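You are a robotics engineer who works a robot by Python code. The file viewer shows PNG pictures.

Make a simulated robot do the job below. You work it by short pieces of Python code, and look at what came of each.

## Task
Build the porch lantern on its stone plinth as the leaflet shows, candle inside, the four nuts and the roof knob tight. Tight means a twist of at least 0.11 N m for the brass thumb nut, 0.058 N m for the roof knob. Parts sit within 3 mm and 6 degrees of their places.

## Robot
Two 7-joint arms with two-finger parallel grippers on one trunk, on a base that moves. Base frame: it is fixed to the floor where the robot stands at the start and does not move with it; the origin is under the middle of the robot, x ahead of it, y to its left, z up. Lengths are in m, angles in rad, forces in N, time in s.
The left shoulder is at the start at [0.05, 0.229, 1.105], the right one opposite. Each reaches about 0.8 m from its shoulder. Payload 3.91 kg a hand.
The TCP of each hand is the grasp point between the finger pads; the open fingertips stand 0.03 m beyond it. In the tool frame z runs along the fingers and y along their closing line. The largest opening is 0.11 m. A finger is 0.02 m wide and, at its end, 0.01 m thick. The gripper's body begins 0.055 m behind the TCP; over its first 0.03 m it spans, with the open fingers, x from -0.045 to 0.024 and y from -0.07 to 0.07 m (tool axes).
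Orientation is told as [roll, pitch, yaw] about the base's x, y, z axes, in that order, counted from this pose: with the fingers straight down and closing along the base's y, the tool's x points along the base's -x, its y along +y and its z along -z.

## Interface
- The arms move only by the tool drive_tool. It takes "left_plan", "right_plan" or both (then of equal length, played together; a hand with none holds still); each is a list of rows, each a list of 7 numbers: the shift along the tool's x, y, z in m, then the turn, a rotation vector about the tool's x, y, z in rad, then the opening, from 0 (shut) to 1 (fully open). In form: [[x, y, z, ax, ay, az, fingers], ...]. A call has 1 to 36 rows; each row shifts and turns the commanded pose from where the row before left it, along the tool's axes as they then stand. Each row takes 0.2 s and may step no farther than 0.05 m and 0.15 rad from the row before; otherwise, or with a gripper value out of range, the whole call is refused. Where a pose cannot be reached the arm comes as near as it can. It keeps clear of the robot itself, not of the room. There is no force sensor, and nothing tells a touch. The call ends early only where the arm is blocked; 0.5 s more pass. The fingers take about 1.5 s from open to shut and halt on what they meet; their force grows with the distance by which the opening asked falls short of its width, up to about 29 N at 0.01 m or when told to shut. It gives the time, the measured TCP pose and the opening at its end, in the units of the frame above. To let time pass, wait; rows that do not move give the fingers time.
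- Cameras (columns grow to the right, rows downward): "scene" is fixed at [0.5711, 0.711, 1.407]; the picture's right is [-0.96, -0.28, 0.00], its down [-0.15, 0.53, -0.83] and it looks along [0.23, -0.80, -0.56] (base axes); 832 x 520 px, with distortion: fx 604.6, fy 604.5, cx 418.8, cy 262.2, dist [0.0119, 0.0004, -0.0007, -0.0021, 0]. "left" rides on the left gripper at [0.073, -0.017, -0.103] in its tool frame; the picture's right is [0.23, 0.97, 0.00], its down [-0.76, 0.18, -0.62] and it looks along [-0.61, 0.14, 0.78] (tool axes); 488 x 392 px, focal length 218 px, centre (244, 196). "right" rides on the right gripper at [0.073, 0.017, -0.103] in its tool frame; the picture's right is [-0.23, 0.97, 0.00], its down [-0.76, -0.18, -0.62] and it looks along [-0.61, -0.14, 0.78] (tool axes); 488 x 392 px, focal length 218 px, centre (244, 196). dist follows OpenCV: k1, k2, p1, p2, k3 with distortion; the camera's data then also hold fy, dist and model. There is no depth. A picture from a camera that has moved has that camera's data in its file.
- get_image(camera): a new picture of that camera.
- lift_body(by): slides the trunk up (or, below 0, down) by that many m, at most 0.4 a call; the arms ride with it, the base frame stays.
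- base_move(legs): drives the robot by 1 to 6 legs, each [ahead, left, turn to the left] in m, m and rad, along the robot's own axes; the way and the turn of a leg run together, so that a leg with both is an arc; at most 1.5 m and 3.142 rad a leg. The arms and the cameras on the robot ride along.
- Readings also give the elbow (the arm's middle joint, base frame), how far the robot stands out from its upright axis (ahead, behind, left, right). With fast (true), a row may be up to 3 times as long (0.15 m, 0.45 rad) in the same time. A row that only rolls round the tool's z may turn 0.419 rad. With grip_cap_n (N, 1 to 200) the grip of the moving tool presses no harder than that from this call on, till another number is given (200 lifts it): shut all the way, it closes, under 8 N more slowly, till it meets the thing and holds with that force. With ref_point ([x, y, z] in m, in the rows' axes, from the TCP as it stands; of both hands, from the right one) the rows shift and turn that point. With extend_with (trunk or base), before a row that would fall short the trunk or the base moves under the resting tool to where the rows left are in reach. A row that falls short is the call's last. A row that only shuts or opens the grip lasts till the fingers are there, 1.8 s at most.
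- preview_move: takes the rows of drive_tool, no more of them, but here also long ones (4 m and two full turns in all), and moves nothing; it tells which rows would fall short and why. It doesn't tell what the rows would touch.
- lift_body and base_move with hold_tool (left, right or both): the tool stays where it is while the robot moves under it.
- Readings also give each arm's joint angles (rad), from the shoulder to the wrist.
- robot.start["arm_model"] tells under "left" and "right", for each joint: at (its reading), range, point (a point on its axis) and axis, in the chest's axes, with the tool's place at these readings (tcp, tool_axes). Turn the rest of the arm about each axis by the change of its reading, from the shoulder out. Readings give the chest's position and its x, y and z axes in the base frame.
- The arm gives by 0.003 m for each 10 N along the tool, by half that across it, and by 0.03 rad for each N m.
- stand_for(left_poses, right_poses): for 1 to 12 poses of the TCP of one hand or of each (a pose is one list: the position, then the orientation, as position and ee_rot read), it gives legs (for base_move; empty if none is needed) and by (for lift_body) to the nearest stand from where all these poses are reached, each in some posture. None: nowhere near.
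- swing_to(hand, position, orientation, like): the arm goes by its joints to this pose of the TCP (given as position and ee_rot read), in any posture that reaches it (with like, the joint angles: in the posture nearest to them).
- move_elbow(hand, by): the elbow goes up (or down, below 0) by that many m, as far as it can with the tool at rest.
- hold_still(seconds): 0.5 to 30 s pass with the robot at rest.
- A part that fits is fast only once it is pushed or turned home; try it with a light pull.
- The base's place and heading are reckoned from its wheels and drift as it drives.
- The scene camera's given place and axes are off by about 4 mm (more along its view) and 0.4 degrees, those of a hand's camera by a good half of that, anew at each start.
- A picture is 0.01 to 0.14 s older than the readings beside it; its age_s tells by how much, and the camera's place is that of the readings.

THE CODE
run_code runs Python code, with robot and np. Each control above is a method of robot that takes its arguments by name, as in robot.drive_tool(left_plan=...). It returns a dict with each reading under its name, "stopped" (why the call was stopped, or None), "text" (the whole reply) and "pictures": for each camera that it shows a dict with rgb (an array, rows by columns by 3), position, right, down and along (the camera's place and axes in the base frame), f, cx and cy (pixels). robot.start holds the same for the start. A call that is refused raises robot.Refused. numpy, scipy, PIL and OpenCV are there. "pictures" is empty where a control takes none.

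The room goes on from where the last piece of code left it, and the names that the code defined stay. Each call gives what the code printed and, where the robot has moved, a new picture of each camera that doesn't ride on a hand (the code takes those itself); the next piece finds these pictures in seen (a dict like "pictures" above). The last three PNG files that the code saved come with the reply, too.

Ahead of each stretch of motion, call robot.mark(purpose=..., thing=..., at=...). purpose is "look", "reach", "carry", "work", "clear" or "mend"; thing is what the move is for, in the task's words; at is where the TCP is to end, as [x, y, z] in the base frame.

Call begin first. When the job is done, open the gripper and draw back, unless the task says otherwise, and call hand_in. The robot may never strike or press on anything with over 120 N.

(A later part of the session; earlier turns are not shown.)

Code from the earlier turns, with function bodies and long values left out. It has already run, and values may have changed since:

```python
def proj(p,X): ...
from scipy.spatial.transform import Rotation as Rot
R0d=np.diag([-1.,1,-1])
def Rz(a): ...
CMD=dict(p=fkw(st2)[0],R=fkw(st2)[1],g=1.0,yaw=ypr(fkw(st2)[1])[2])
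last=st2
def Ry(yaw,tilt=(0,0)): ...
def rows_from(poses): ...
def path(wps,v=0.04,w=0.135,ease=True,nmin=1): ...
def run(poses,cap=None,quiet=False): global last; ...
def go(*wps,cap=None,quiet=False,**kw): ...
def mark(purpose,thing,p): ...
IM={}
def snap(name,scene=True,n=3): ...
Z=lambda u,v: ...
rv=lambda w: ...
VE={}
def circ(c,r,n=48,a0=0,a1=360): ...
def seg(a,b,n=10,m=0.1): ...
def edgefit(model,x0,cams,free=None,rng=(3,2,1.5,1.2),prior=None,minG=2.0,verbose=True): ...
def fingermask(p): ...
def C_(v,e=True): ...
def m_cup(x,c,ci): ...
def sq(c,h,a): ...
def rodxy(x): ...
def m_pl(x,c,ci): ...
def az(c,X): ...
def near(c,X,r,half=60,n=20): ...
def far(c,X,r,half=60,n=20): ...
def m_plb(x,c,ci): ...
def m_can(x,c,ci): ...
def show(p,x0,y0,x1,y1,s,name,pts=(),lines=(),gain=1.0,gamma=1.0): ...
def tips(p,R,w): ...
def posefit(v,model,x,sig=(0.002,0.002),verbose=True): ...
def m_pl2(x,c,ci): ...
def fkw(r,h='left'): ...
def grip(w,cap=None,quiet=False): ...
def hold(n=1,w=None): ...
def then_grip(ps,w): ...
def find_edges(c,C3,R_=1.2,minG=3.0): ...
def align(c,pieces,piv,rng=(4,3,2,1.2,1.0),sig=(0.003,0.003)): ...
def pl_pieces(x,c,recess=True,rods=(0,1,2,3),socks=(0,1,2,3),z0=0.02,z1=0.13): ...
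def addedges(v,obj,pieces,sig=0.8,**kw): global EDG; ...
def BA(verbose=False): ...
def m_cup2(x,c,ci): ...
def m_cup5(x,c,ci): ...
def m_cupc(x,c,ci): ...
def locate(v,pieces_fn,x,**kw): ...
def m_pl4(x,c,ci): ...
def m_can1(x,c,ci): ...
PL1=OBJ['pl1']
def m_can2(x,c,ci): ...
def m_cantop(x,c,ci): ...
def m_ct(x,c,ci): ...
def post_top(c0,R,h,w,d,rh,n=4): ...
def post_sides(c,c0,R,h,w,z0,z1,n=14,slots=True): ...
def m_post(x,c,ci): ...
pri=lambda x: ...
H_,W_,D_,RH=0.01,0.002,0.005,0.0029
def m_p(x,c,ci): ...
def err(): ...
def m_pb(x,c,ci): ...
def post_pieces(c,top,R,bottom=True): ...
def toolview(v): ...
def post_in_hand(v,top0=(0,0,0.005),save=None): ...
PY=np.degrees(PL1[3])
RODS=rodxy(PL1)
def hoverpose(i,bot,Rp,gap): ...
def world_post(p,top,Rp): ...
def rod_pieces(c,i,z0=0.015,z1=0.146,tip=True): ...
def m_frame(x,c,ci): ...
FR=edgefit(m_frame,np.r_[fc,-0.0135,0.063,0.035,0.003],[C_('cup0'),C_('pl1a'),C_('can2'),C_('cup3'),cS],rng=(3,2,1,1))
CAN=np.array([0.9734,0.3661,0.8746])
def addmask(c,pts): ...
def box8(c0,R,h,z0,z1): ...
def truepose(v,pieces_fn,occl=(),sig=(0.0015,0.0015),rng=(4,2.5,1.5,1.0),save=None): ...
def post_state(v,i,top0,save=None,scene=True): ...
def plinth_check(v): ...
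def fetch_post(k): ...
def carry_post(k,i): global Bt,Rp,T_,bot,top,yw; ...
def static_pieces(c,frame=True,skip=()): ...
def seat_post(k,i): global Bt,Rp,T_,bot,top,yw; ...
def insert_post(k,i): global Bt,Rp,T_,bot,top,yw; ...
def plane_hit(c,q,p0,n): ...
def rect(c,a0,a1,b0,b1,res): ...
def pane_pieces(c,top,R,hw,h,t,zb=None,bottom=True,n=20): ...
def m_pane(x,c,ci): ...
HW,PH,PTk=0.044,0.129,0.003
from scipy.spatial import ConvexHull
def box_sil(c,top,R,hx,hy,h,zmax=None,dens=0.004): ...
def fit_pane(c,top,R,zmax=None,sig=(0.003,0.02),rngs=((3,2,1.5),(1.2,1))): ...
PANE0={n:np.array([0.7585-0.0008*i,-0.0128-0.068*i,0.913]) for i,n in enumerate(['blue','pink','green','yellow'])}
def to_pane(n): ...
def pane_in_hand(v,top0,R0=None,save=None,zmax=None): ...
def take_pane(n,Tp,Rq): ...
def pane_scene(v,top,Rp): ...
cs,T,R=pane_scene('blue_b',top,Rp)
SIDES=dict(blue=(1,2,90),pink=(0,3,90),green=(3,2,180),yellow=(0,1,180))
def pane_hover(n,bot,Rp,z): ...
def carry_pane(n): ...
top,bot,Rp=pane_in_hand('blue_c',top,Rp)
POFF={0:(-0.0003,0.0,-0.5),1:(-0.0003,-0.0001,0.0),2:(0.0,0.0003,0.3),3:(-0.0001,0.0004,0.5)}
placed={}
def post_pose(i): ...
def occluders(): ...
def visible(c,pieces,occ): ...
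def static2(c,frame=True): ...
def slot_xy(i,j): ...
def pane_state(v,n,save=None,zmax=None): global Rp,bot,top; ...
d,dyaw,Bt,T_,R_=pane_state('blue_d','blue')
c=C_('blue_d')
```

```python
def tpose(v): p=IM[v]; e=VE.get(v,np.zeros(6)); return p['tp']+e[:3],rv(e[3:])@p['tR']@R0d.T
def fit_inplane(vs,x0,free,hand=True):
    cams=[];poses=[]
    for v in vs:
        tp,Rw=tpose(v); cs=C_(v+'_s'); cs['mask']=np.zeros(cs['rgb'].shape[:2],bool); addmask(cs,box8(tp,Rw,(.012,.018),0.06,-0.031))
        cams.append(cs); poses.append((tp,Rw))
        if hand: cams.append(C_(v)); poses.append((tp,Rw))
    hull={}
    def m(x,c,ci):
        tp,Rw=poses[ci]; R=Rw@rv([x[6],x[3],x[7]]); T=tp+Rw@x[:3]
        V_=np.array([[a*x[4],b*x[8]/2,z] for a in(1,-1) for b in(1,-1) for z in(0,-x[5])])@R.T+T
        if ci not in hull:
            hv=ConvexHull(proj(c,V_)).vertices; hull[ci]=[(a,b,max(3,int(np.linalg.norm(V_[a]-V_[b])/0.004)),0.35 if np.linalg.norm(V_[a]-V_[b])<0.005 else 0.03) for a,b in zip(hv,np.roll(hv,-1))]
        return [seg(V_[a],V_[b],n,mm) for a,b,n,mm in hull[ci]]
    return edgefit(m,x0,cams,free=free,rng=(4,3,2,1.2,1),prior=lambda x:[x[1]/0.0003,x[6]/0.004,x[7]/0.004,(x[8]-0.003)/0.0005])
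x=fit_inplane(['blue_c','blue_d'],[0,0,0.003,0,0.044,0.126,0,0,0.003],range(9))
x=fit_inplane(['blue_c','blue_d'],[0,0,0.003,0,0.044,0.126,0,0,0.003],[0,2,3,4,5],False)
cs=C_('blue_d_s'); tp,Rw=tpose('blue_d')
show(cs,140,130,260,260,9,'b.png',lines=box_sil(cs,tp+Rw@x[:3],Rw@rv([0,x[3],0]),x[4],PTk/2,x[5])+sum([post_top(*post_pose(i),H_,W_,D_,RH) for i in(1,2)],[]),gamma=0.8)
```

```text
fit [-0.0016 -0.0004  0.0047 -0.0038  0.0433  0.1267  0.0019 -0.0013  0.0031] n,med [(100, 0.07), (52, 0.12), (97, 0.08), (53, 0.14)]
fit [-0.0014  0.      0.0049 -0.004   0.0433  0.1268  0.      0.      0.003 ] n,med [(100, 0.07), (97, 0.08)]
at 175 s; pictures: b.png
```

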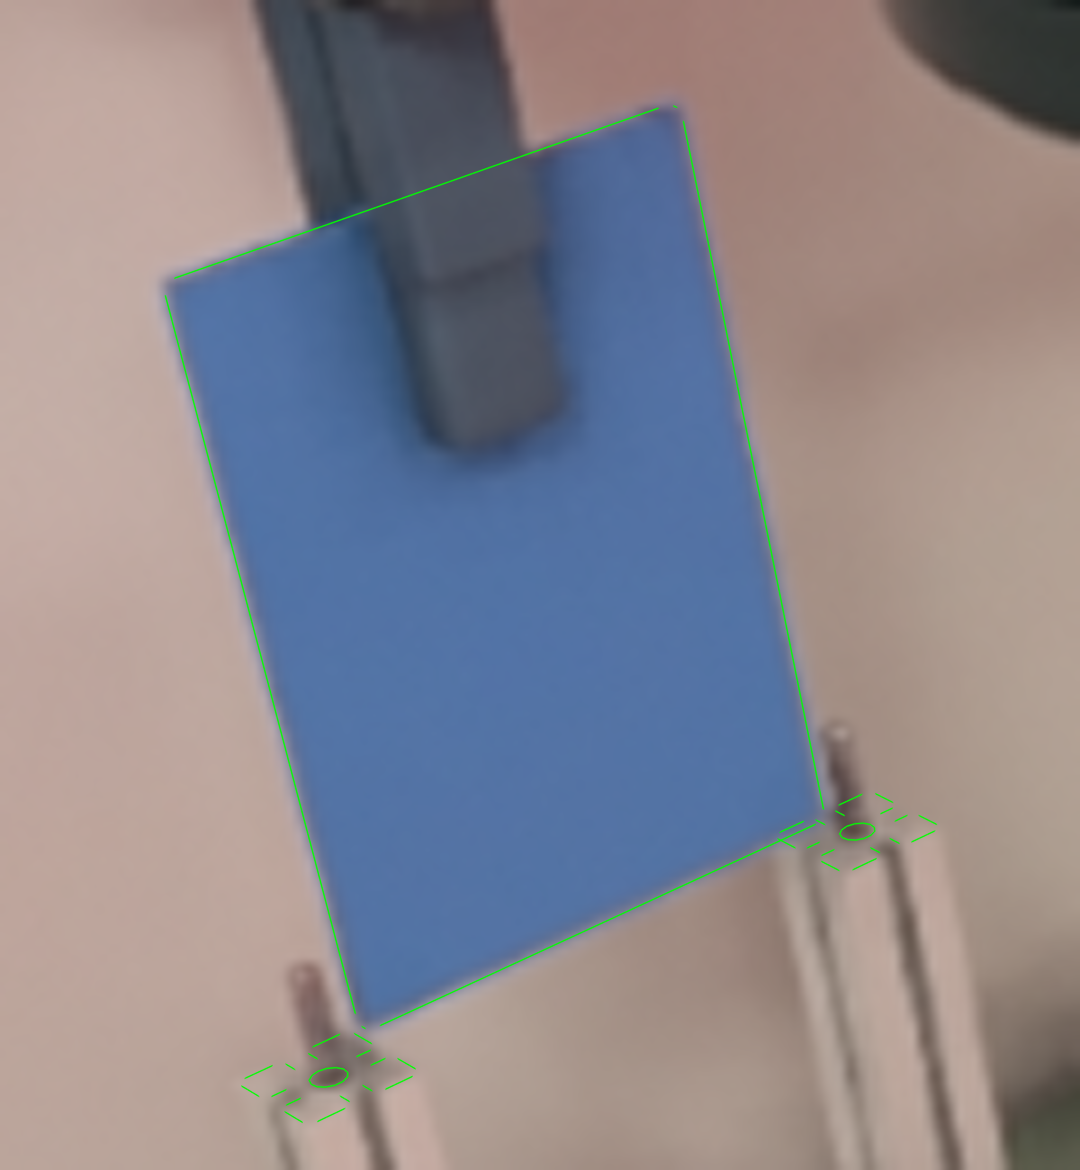

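```python
HW,PH=0.0434,0.127
PX=np.array([-0.0015,0,0.0048,-0.004,HW,PH,0,0,0.003])
def pane_state(v,n,scene=True):
    global PX,top,bot,Rp
    p=IM[v]; Rw=p['tR']@R0d.T; Rp=rv([PX[6],PX[3],PX[7]])
    tp,tR=truepose(v,static2,[box8(p['tp']+Rw@PX[:3],Rw@Rp,(HW+.001,.0025),0.001,-PH-.001)])
    if scene: PX=fit_inplane([v],PX,[0,1,2,3,6,7])
    top=PX[:3].copy(); Rp=rv([PX[6],PX[3],PX[7]]); bot=top+Rp@[0,0,-PH]
    Rw=tR@R0d.T; T=tp+Rw@top; R=Rw@Rp; Bt=tp+Rw@bot; a,b,_=SIDES[n]; sa,sb=slot_xy(a,b),slot_xy(b,a)
    ex=(sb-sa)/np.linalg.norm(sb-sa); ey=np.cross([0,0,1],ex); xa=R[:,0]*np.sign(R[:,0]@ex)
    ca,cb=Bt-xa*HW,Bt+xa*HW; m=(sa+sb)/2
    print('corners across mm %.2f %.2f | along %.2f | z %.4f %.4f | top across %.2f along %.2f z %.4f'%((ca-sa)@ey*1000,(cb-sb)@ey*1000,(Bt-m)@ex*1000,ca[2],cb[2],(T-m)@ey*1000,(T-m)@ex*1000,T[2]))
    d=m-Bt; d[2]=0; dyaw=-np.degrees(((cb-sb)@ey-(ca-sa)@ey)/0.088)
    return d,dyaw,Bt,T,R
d,dyaw,Bt,T_,R_=pane_state('blue_d','blue'); print(d,dyaw)
go(dict(dp=d*0.9+[0,0,-(Bt[2]-0.939)],yaw=CMD['yaw']+0.6*dyaw,v=0.0015),dict(dp=(0,0,-0.007),v=0.0013))
snap('blue_e'); d,dyaw,Bt,T_,R_=pane_state('blue_e','blue'); print(d,dyaw)
c=C_('blue_e'); show(c,205,35,275,185,9,'a.png',gamma=0.8)
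show(C_('blue_e_s'),150,190,270,290,10,'b.png',gamma=0.8)
```

```text
true-fk [-1.1  0.6 -0.5 -0.2  1.3  2.6] 398 med 0.13
fit [-0.0015 -0.0003  0.005  -0.0031  0.0434  0.127   0.001   0.0001  0.003 ] n,med [(96, 0.07), (51, 0.15)]
corners across mm -0.01 0.39 | along -0.65 | z 0.9428 0.9428 | top across -0.49 along -0.70 z 1.0698
[0.0003 0.0006 0.    ] -0.26196253682702586
t177.3 cmd [1.0249 0.3613 1.0563] yaw 82.8 | fk-cmd mm [ 0.2  1.8 -1.3] rot [-0.06  0.13  0.34] | read-cmd [-1.   1.  -1.2] | grip 0.0021 zc 1.232 q [ 1.31  1.51 -1.23  1.04 -1.62  1.63 -1.31]
true-fk [-1.   0.1 -0.6  0.9  1.4 -0.1] 388 med 0.13
fit [-0.0016 -0.0003  0.0047 -0.0055  0.0434  0.127   0.0014  0.0004  0.003 ] n,med [(97, 0.09), (55, 0.11)]
corners across mm 0.34 0.72 | along 0.38 | z 0.9321 0.9323 | top across -0.27 along 0.07 z 1.0592
[ 0.0005 -0.0004  0.    ] -0.25135775502732505
at 177 s; pictures: scene, a.png, b.png
```

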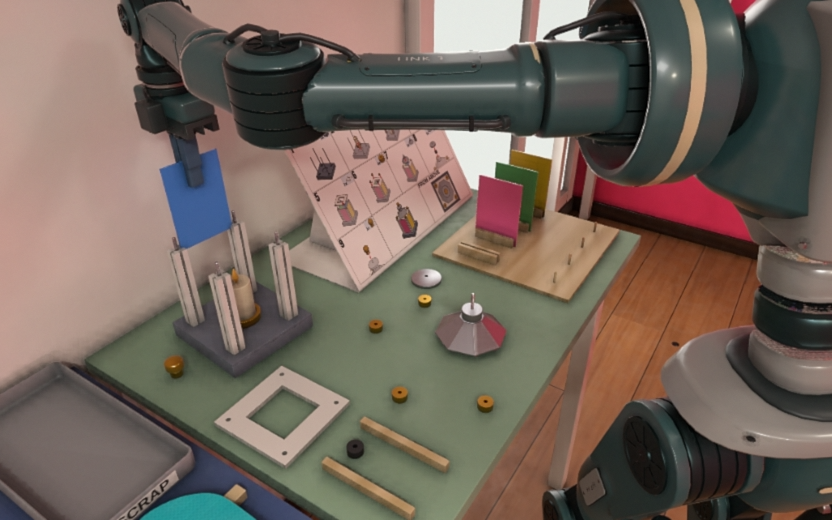

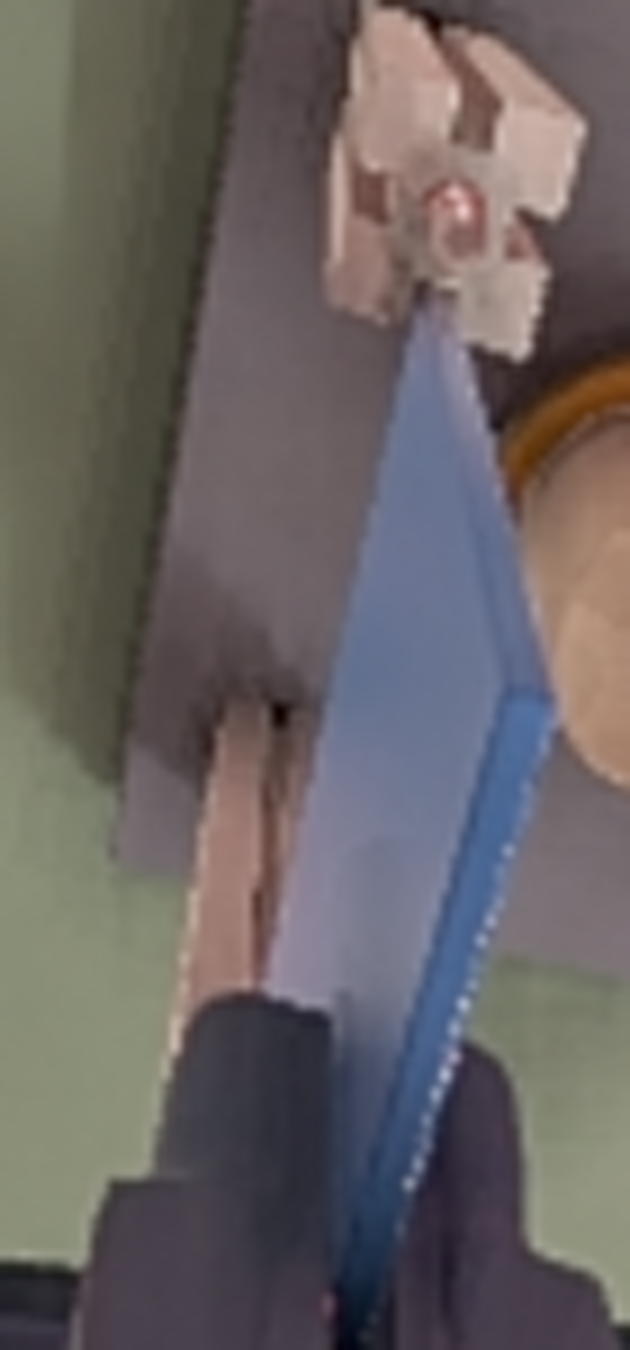

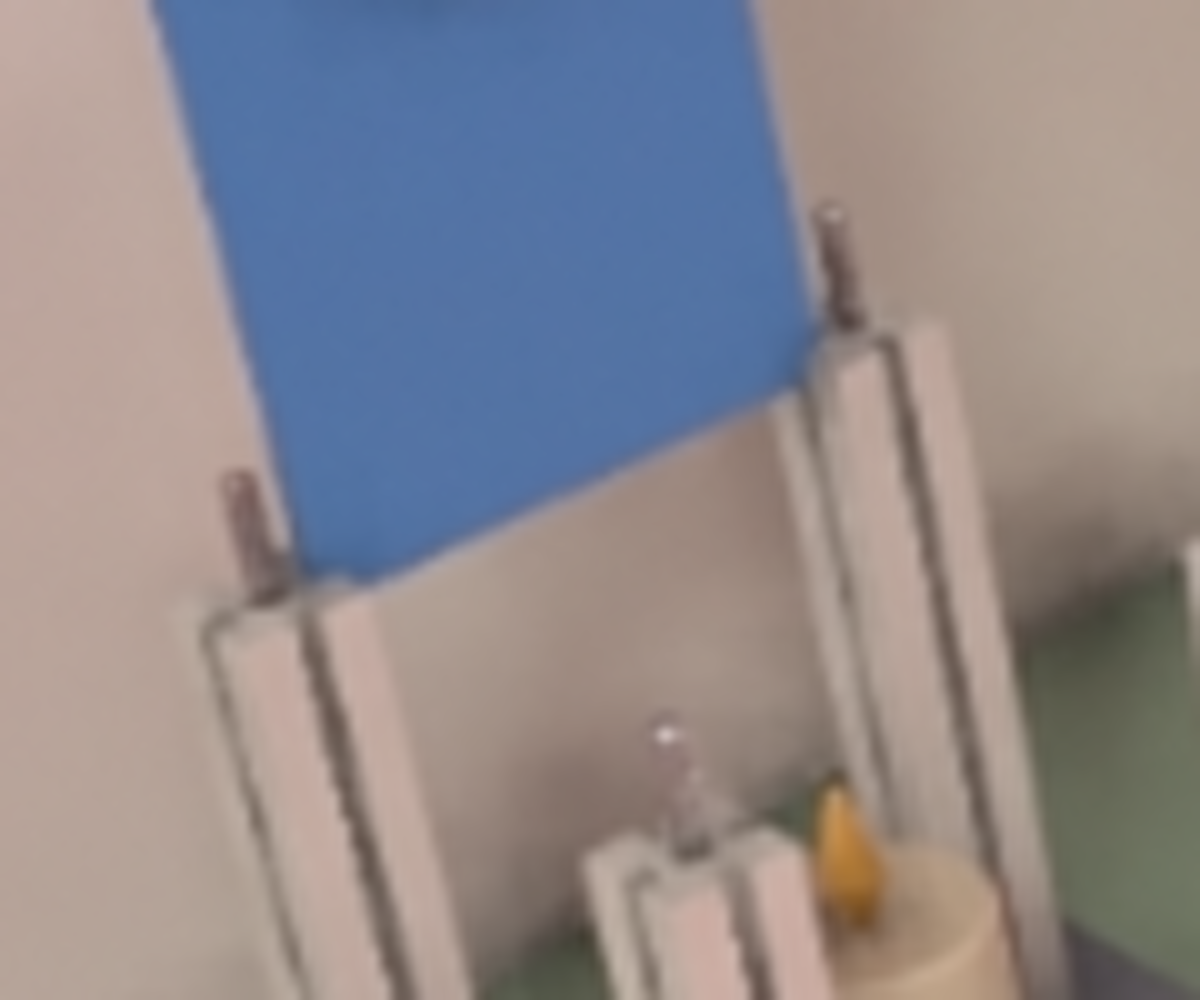

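```python
def slide_pane(n,d):
    global placed
    zf=PL1[2]-bot[2]
    go(dict(dp=d*0.7+[0,0,-0.03],v=0.004),dict(p=np.r_[CMD['p'][:2]+d[:2]*0.7,zf+0.006],v=0.0055),dict(p=np.r_[CMD['p'][:2]+d[:2]*0.7,zf+0.0002],v=0.002))
    v=n+'_f'; snap(v); d,dyaw,Bt,T,R=pane_state(v,n,False)
    cs=C_(v+'_s'); show(cs,150,210,320,370,6,'b.png',lines=box_sil(cs,T,R,HW,PTk/2,PH),gamma=0.8)
    assert Bt[2]<PL1[2]+0.002
    mark('clear',n+' pane',CMD['p']+[0,0,0.07]); grip(0.022,quiet=True)
    go(dict(dp=(0,0,0.03),v=0.01),dict(dp=(0,0,0.045),v=0.018,tilt=(0,0),g=0.03),quiet=True)
    a,b,_=SIDES[n]; m=(slot_xy(a,b)+slot_xy(b,a))/2; placed[n]=(np.r_[m[:2],PL1[2]+PH],Rz(PL1[3]+np.radians(SIDES[n][2])))
    v=n+'_g'; snap(v); truepose(v,static2); c=C_(v)
    T,R=placed[n]; show(c,100,0,440,240,4,'c.png',lines=[k for k in pane_pieces(c,T,R,HW,PH,PTk)[:2]],gamma=0.8)
slide_pane('blue',d)
Tp,Rq=to_pane('pink')
```

```text
t183.1 cmd [1.0252 0.361  0.9292] yaw 82.8 | fk-cmd mm [0.2 0.7 0.5] rot [-0.03  0.09  0.28] | read-cmd [-0.7  1.2  1.2] | grip 0.0021 zc 1.232 q [ 1.04  1.43 -1.36  0.95 -1.44  1.28 -1.35]
true-fk [-0.9  0.5 -0.1 -0.8  1.2  0.6] 302 med 0.13
corners across mm -0.24 0.10 | along -0.74 | z 0.8072 0.8074 | top across -0.75 along -0.91 z 0.9343
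true-fk [-0.8  0.2  0.1 -0.2  1.1 -0.4] 467 med 0.13
t192.0 cmd [ 0.7577 -0.0808  0.958 ] yaw 179.2 | fk-cmd mm [ 0.4 -1.7 -1.9] rot [ 0.15 -0.07 -0.17] | read-cmd [ 0.3 -0.1 -2.7] | grip 0.0389 zc 1.232 q [ 1.24  0.68 -1.35  1.54 -1.83  1.57  1.68]
[ 0.7632 -0.081   0.9198] [-0.2984  2.2867 -0.1637] 57 0.15069001708253402
at 192 s; pictures: scene, b.png, c.png, a.png
```

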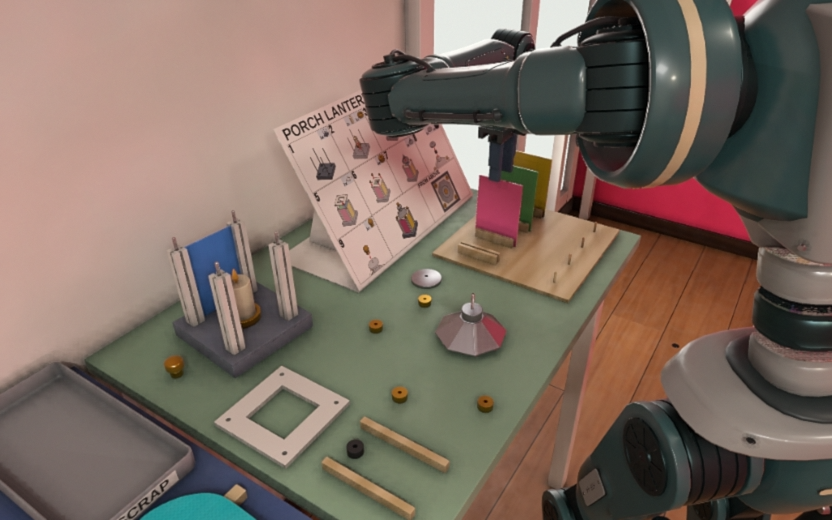

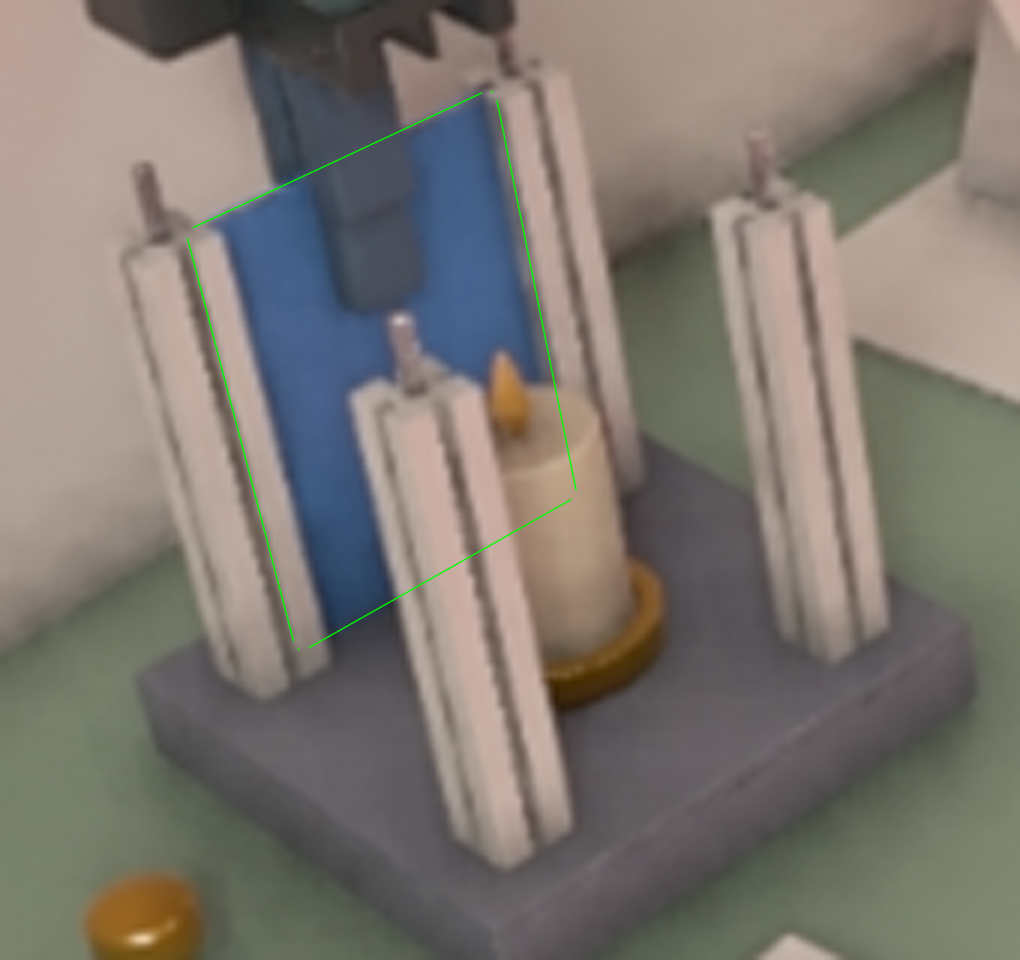

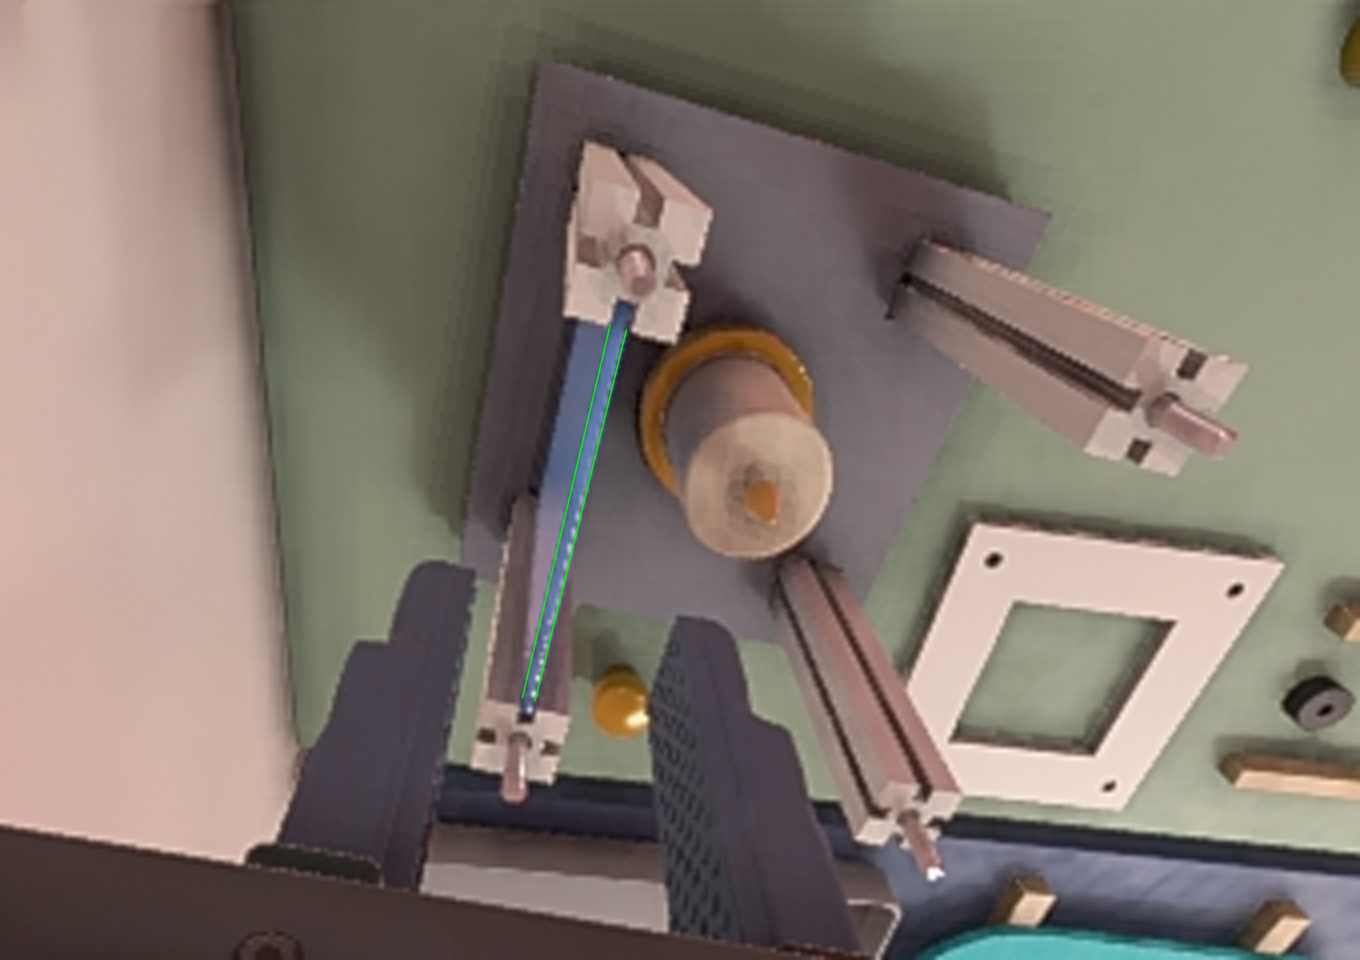

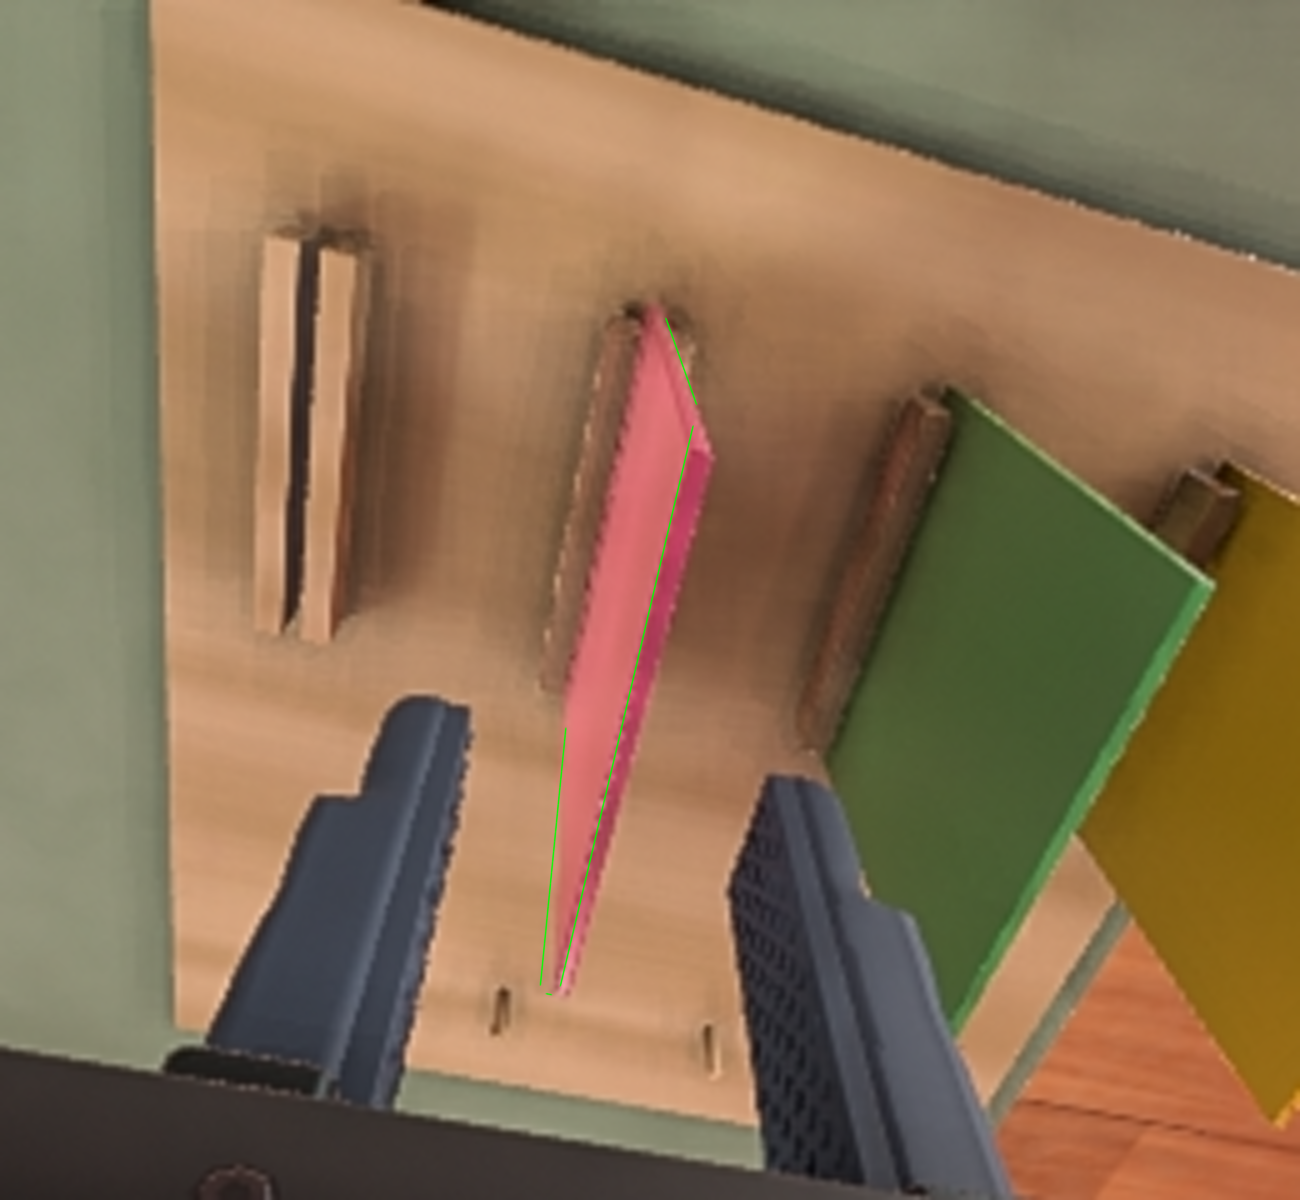

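```python
def refit_rack(n):
    c=C_(n+'_a'); P0=PANE0[n]+[0.0003,-0.0014,-0.0008]
    def m(x,c,ci): return box_sil(c,np.r_[x[:2],P0[2]],Rz(-0.0135)@rv([x[2],0,0]),HW,PTk/2,PH,0.108)
    best=None
    for dy in(-0.0015,0,0.0015):
        x=edgefit(m,[P0[0],P0[1]+dy,0.025],[c],rng=(1.5,1.2,1),prior=lambda x:[(x[2]-0.025)/0.005,(x[0]-P0[0])/0.001])
        if best is None or x[1]<best[1]-0.0005: best=x
    x=best; show(c,120,0,380,240,5,'a.png',lines=m(x,c,0))
    return np.r_[x[:2],P0[2]],Rz(-0.0135)@rv([x[2],0,0])
Tp,Rq=refit_rack('pink'); print(Tp-PANE0['pink'])
assert np.abs(Tp-PANE0['pink']-[0,-0.0014,0])[:2].max()<0.002
def take_pane(n,Tp,Rq):
    global PX,top,bot,Rp
    foot=Tp+Rq@[0,0,-0.12]; P=np.array([Tp[0]+0.0005,foot[1],0.91])
    go(dict(p=P+[0,0,0.025],v=0.010),dict(p=P,g=0.022,v=0.006),quiet=True)
    grip(0.0); assert 0.0015<last['left_grip_width']<0.004
    mark('carry',n+' pane',PL1[:3]+[0,0,0.125])
    PX=np.array([-0.0005,0,0.0045,-0.002,HW,PH,0,0,0.003]); top=PX[:3].copy(); Rp=np.eye(3); bot=top-[0,0,PH]
def carry_pane(n):
    hp,yw_,tl=pane_hover(n,bot,Rp,0.963); P0=CMD['p'].copy()
    mark('carry',n+' pane',[hp[0],hp[1],0.929])
    wps=[dict(p=P0+[0,0,0.010],v=0.005),dict(p=P0+[0,0,0.034],v=0.009),dict(p=P0+[0,0.045,0.10],v=0.03),dict(p=(0.81,0.19,1.11),yaw=(179.25+2*yw_)/3),dict(p=hp+[-0.035,-0.015,0.027],yaw=yw_,tilt=tl,v=0.035),dict(p=hp+[0,0,0.012],v=0.015),dict(p=hp,v=0.005)]
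    ps=path(wps); t=robot.preview_move(left_plan=rows_from(ps[:36]))['text']; print(len(ps),t); assert 'every' in t
    run(ps); snap(n+'_c')
take_pane('pink',Tp,Rq); carry_pane('pink')
d,dyaw,Bt,T_,R_=pane_state('pink_c','pink'); print(d,dyaw)
cs=C_('pink_c_s'); show(cs,150,130,330,330,5,'b.png',lines=box_sil(cs,T_,R_,HW,PTk/2,PH),gamma=0.8)
c=C_('pink_c'); show(c,140,0,400,220,5,'c.png',lines=box_sil(c,T_,R_,HW,PTk/2,PH)+static2(c),gamma=0.8)
```

```text
fit [ 0.7577 -0.0842  0.0242] n,med [(74, 0.18)]
fit [ 0.7585 -0.0815 -0.0053] n,med [(61, 0.25)]
fit [ 0.7571 -0.0813  0.0238] n,med [(42, 0.14)]
[ 0.     -0.0034 -0.0008]
Traceback (most recent call last):
  File "code63", line 12, in <module>
    assert np.abs(Tp-PANE0['pink']-[0,-0.0014,0])[:2].max()<0.002
           ^^^^^^^^^^^^^^^^^^^^^^^^^^^^^^^^^^^^^^^^^^^^^^^^^^^^^^
AssertionError
at 192 s; pictures: a.png
```

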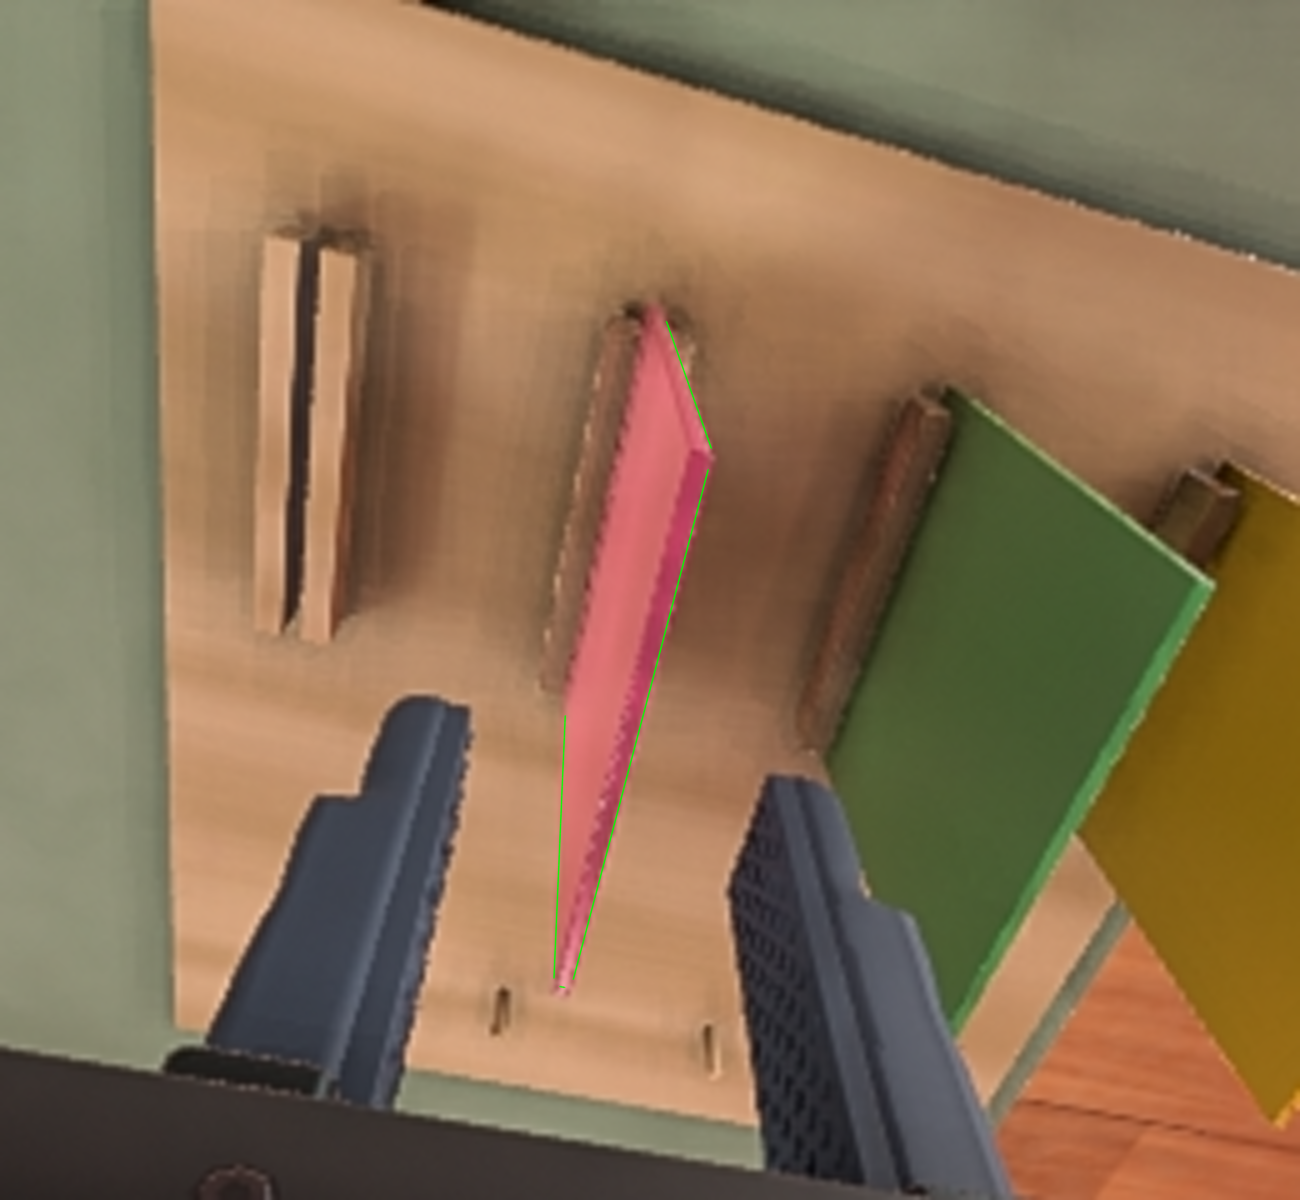

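```python
def blend(v): p=IM[v]; VE[v]=np.r_[0.6*(p['cmd']['p']-p['tp']),0.5*Rot.from_matrix(p['cmd']['R']@p['tR'].T).as_rotvec()]
blend('pink_a'); Tp,Rq=refit_rack('pink'); print(Tp-PANE0['pink'])
assert np.abs(Tp-PANE0['pink']-[0,-0.0018,0])[:2].max()<0.002
def take_pane(n,Tp,Rq):
    global PX,top,bot,Rp
    foot=Tp+Rq@[0,0,-0.12]; P=np.array([Tp[0]+0.0005,foot[1],0.91])
    go(dict(p=P+[0,0,0.025],v=0.010),dict(p=P,g=0.022,v=0.006),quiet=True)
    grip(0.0); assert 0.0015<last['left_grip_width']<0.004
    mark('carry',n+' pane',PL1[:3]+[0,0,0.125])
    PX=np.array([-0.0005,0,0.0045,-0.002,HW,PH,0,0,0.003]); top=PX[:3].copy(); Rp=np.eye(3); bot=top-[0,0,PH]
def carry_pane(n):
    hp,yw_,tl=pane_hover(n,bot,Rp,0.963); P0=CMD['p'].copy()
    mark('carry',n+' pane',[hp[0],hp[1],0.929])
    wps=[dict(p=P0+[0,0,0.010],v=0.005),dict(p=P0+[0,0,0.034],v=0.009),dict(p=P0+[0,0.045,0.10],v=0.03),dict(p=(0.81,0.19,1.11),yaw=(179.25+2*yw_)/3),dict(p=hp+[-0.035,-0.015,0.027],yaw=yw_,tilt=tl,v=0.035),dict(p=hp+[0,0,0.012],v=0.015),dict(p=hp,v=0.005)]
    ps=path(wps); t=robot.preview_move(left_plan=rows_from(ps[:36]))['text']; print(len(ps),t); assert 'every' in t
    run(ps); snap(n+'_c')
take_pane('pink',Tp,Rq); carry_pane('pink')
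d,dyaw,Bt,T_,R_=pane_state('pink_c','pink'); print(d,dyaw)
cs=C_('pink_c_s'); show(cs,150,130,330,330,5,'b.png',lines=box_sil(cs,T_,R_,HW,PTk/2,PH),gamma=0.8)
c=C_('pink_c'); show(c,140,0,400,220,5,'c.png',lines=box_sil(c,T_,R_,HW,PTk/2,PH)+static2(c),gamma=0.8)
```

```text
fit [ 0.7572 -0.0834  0.0236] n,med [(74, 0.19)]
Traceback (most recent call last):
  File "code64", line 3, in <module>
    blend('pink_a'); Tp,Rq=refit_rack('pink'); print(Tp-PANE0['pink'])
                           ~~~~~~~~~~^^^^^^^^
  File "code63", line 7, in refit_rack
    x=edgefit(m,[P0[0],P0[1]+dy,0.025],[c],rng=(1.5,1.2,1),prior=lambda x:[(x[2]-0.025)/0.005,(x[0]-P0[0])/0.001])
  File "code16", line 37, in edgefit
    s_=least_squares(res,x[free],x_scale=1e-3,loss='cauchy',f_scale=0.35); x[free]=s_.x
  File "code16", line 33, in res
    r=[(((proj(cams[ci],M[ci][k])-e)*n).sum(1))[ok] for ci,k,ok,e,n in data]
          ~~~~~~~~~~~~~~~~~~~~~~~^~
ValueError: operands could not be broadcast together with shapes (21,2) (27,2)
at 192 s; pictures: none, as the robot has not moved
```

```python
def refit_rack(n):
    blend(n+'_a'); c=C_(n+'_a'); P0=PANE0[n]+[0.0,-0.002,-0.0008]; R0_=Rz(-0.0135)@rv([0.024,0,0])
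    loc=[(k-P0)@R0_ for k in box_sil(c,P0,R0_,HW,PTk/2,PH,0.108)]
    def m(x,c,ci): return [k@(Rz(-0.0135)@rv([x[2],0,0])).T+np.r_[x[:2],P0[2]] for k in loc]
    xs=[edgefit(m,[P0[0],P0[1]+dy,0.024],[c],rng=(1.5,1.2,1),prior=lambda x:[(x[2]-0.024)/0.003,(x[0]-P0[0])/0.001]) for dy in(-0.003,-0.0015,0,0.0015)]
    def score(x): return sum(find_edges(c,k,0.6,8)[0].sum() for k in m(x,c,0))
    sc=[score(x) for x in xs]; print(sc); x=xs[int(np.argmax(sc))]; show(c,120,0,380,240,5,'a.png',lines=m(x,c,0))
    return np.r_[x[:2],P0[2]],Rz(-0.0135)@rv([x[2],0,0])
Tp,Rq=refit_rack('pink'); print(Tp-PANE0['pink'])
assert np.abs(Tp-PANE0['pink']-[0,-0.002,0])[:2].max()<0.002
def take_pane(n,Tp,Rq):
    global PX,top,bot,Rp
    foot=Tp+Rq@[0,0,-0.12]; P=np.array([Tp[0]+0.0005,foot[1],0.91])
    go(dict(p=P+[0,0,0.025],v=0.010),dict(p=P,g=0.022,v=0.006),quiet=True)
    grip(0.0); assert 0.0015<last['left_grip_width']<0.004
    mark('carry',n+' pane',PL1[:3]+[0,0,0.125])
    PX=np.array([-0.0005,0,0.0045,-0.002,HW,PH,0,0,0.003]); top=PX[:3].copy(); Rp=np.eye(3); bot=top-[0,0,PH]
def carry_pane(n):
    hp,yw_,tl=pane_hover(n,bot,Rp,0.963); P0=CMD['p'].copy()
    mark('carry',n+' pane',[hp[0],hp[1],0.929])
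    wps=[dict(p=P0+[0,0,0.010],v=0.005),dict(p=P0+[0,0,0.034],v=0.009),dict(p=P0+[0,0.045,0.10],v=0.03),dict(p=(0.81,0.19,1.11),yaw=(179.25+2*yw_)/3),dict(p=hp+[-0.035,-0.015,0.027],yaw=yw_,tilt=tl,v=0.035),dict(p=hp+[0,0,0.012],v=0.015),dict(p=hp,v=0.005)]
    ps=path(wps); t=robot.preview_move(left_plan=rows_from(ps[:36]))['text']; print(len(ps),t); assert 'every' in t
    run(ps); snap(n+'_c')
take_pane('pink',Tp,Rq); carry_pane('pink')
d,dyaw,Bt,T_,R_=pane_state('pink_c','pink'); print(d,dyaw)
cs=C_('pink_c_s'); show(cs,150,130,330,330,5,'b.png',lines=box_sil(cs,T_,R_,HW,PTk/2,PH),gamma=0.8)
c=C_('pink_c'); show(c,140,0,400,220,5,'c.png',lines=box_sil(c,T_,R_,HW,PTk/2,PH)+static2(c),gamma=0.8)
```

```text
fit [ 0.7574 -0.0843  0.0247] n,med [(14, 0.21)]
fit [ 0.7572 -0.0834  0.0235] n,med [(75, 0.19)]
fit [ 0.7572 -0.0834  0.0236] n,med [(74, 0.19)]
fit [ 0.7578 -0.0806  0.0249] n,med [(38, 0.33)]
[np.int64(11), np.int64(62), np.int64(65), np.int64(28)]
[-0.0005 -0.0026 -0.0008]
t194.9 cmd [ 0.7577 -0.0806  0.91  ] yaw 179.2 | fk-cmd mm [ 0.8 -0.4 -0.8] rot [ 0.02 -0.29 -0.13] | read-cmd [ 1.5  1.  -0.9] | grip 0.0025 zc 1.232 q [ 1.16  0.66 -1.38  1.49 -1.89  1.48  1.66]
33 every row is in reach
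t201.9 cmd [0.9248 0.374  1.0855] yaw 83.1 | fk-cmd mm [ 0.8 -1.6 -1.1] rot [ 0.22 -0.08  0.11] | read-cmd [-0.7 -1.  -1.2] | grip 0.0024 zc 1.232 q [ 1.29  1.86 -1.25  1.6  -1.5   1.62 -1.07]
true-fk [-1.2  1.6 -0.9  0.4  2.5  0.9] 425 med 0.11
fit [ 0.0005  0.0001  0.0038 -0.0078  0.0434  0.127  -0.0013  0.0007  0.003 ] n,med [(86, 0.13), (55, 0.11)]
corners across mm 0.10 0.55 | along 2.29 | z 0.9598 0.9609 | top across 0.29 along 0.78 z 1.0873
[ 0.     -0.0023  0.    ] -0.2938041507361175
at 202 s; pictures: scene, a.png, b.png, c.png
```

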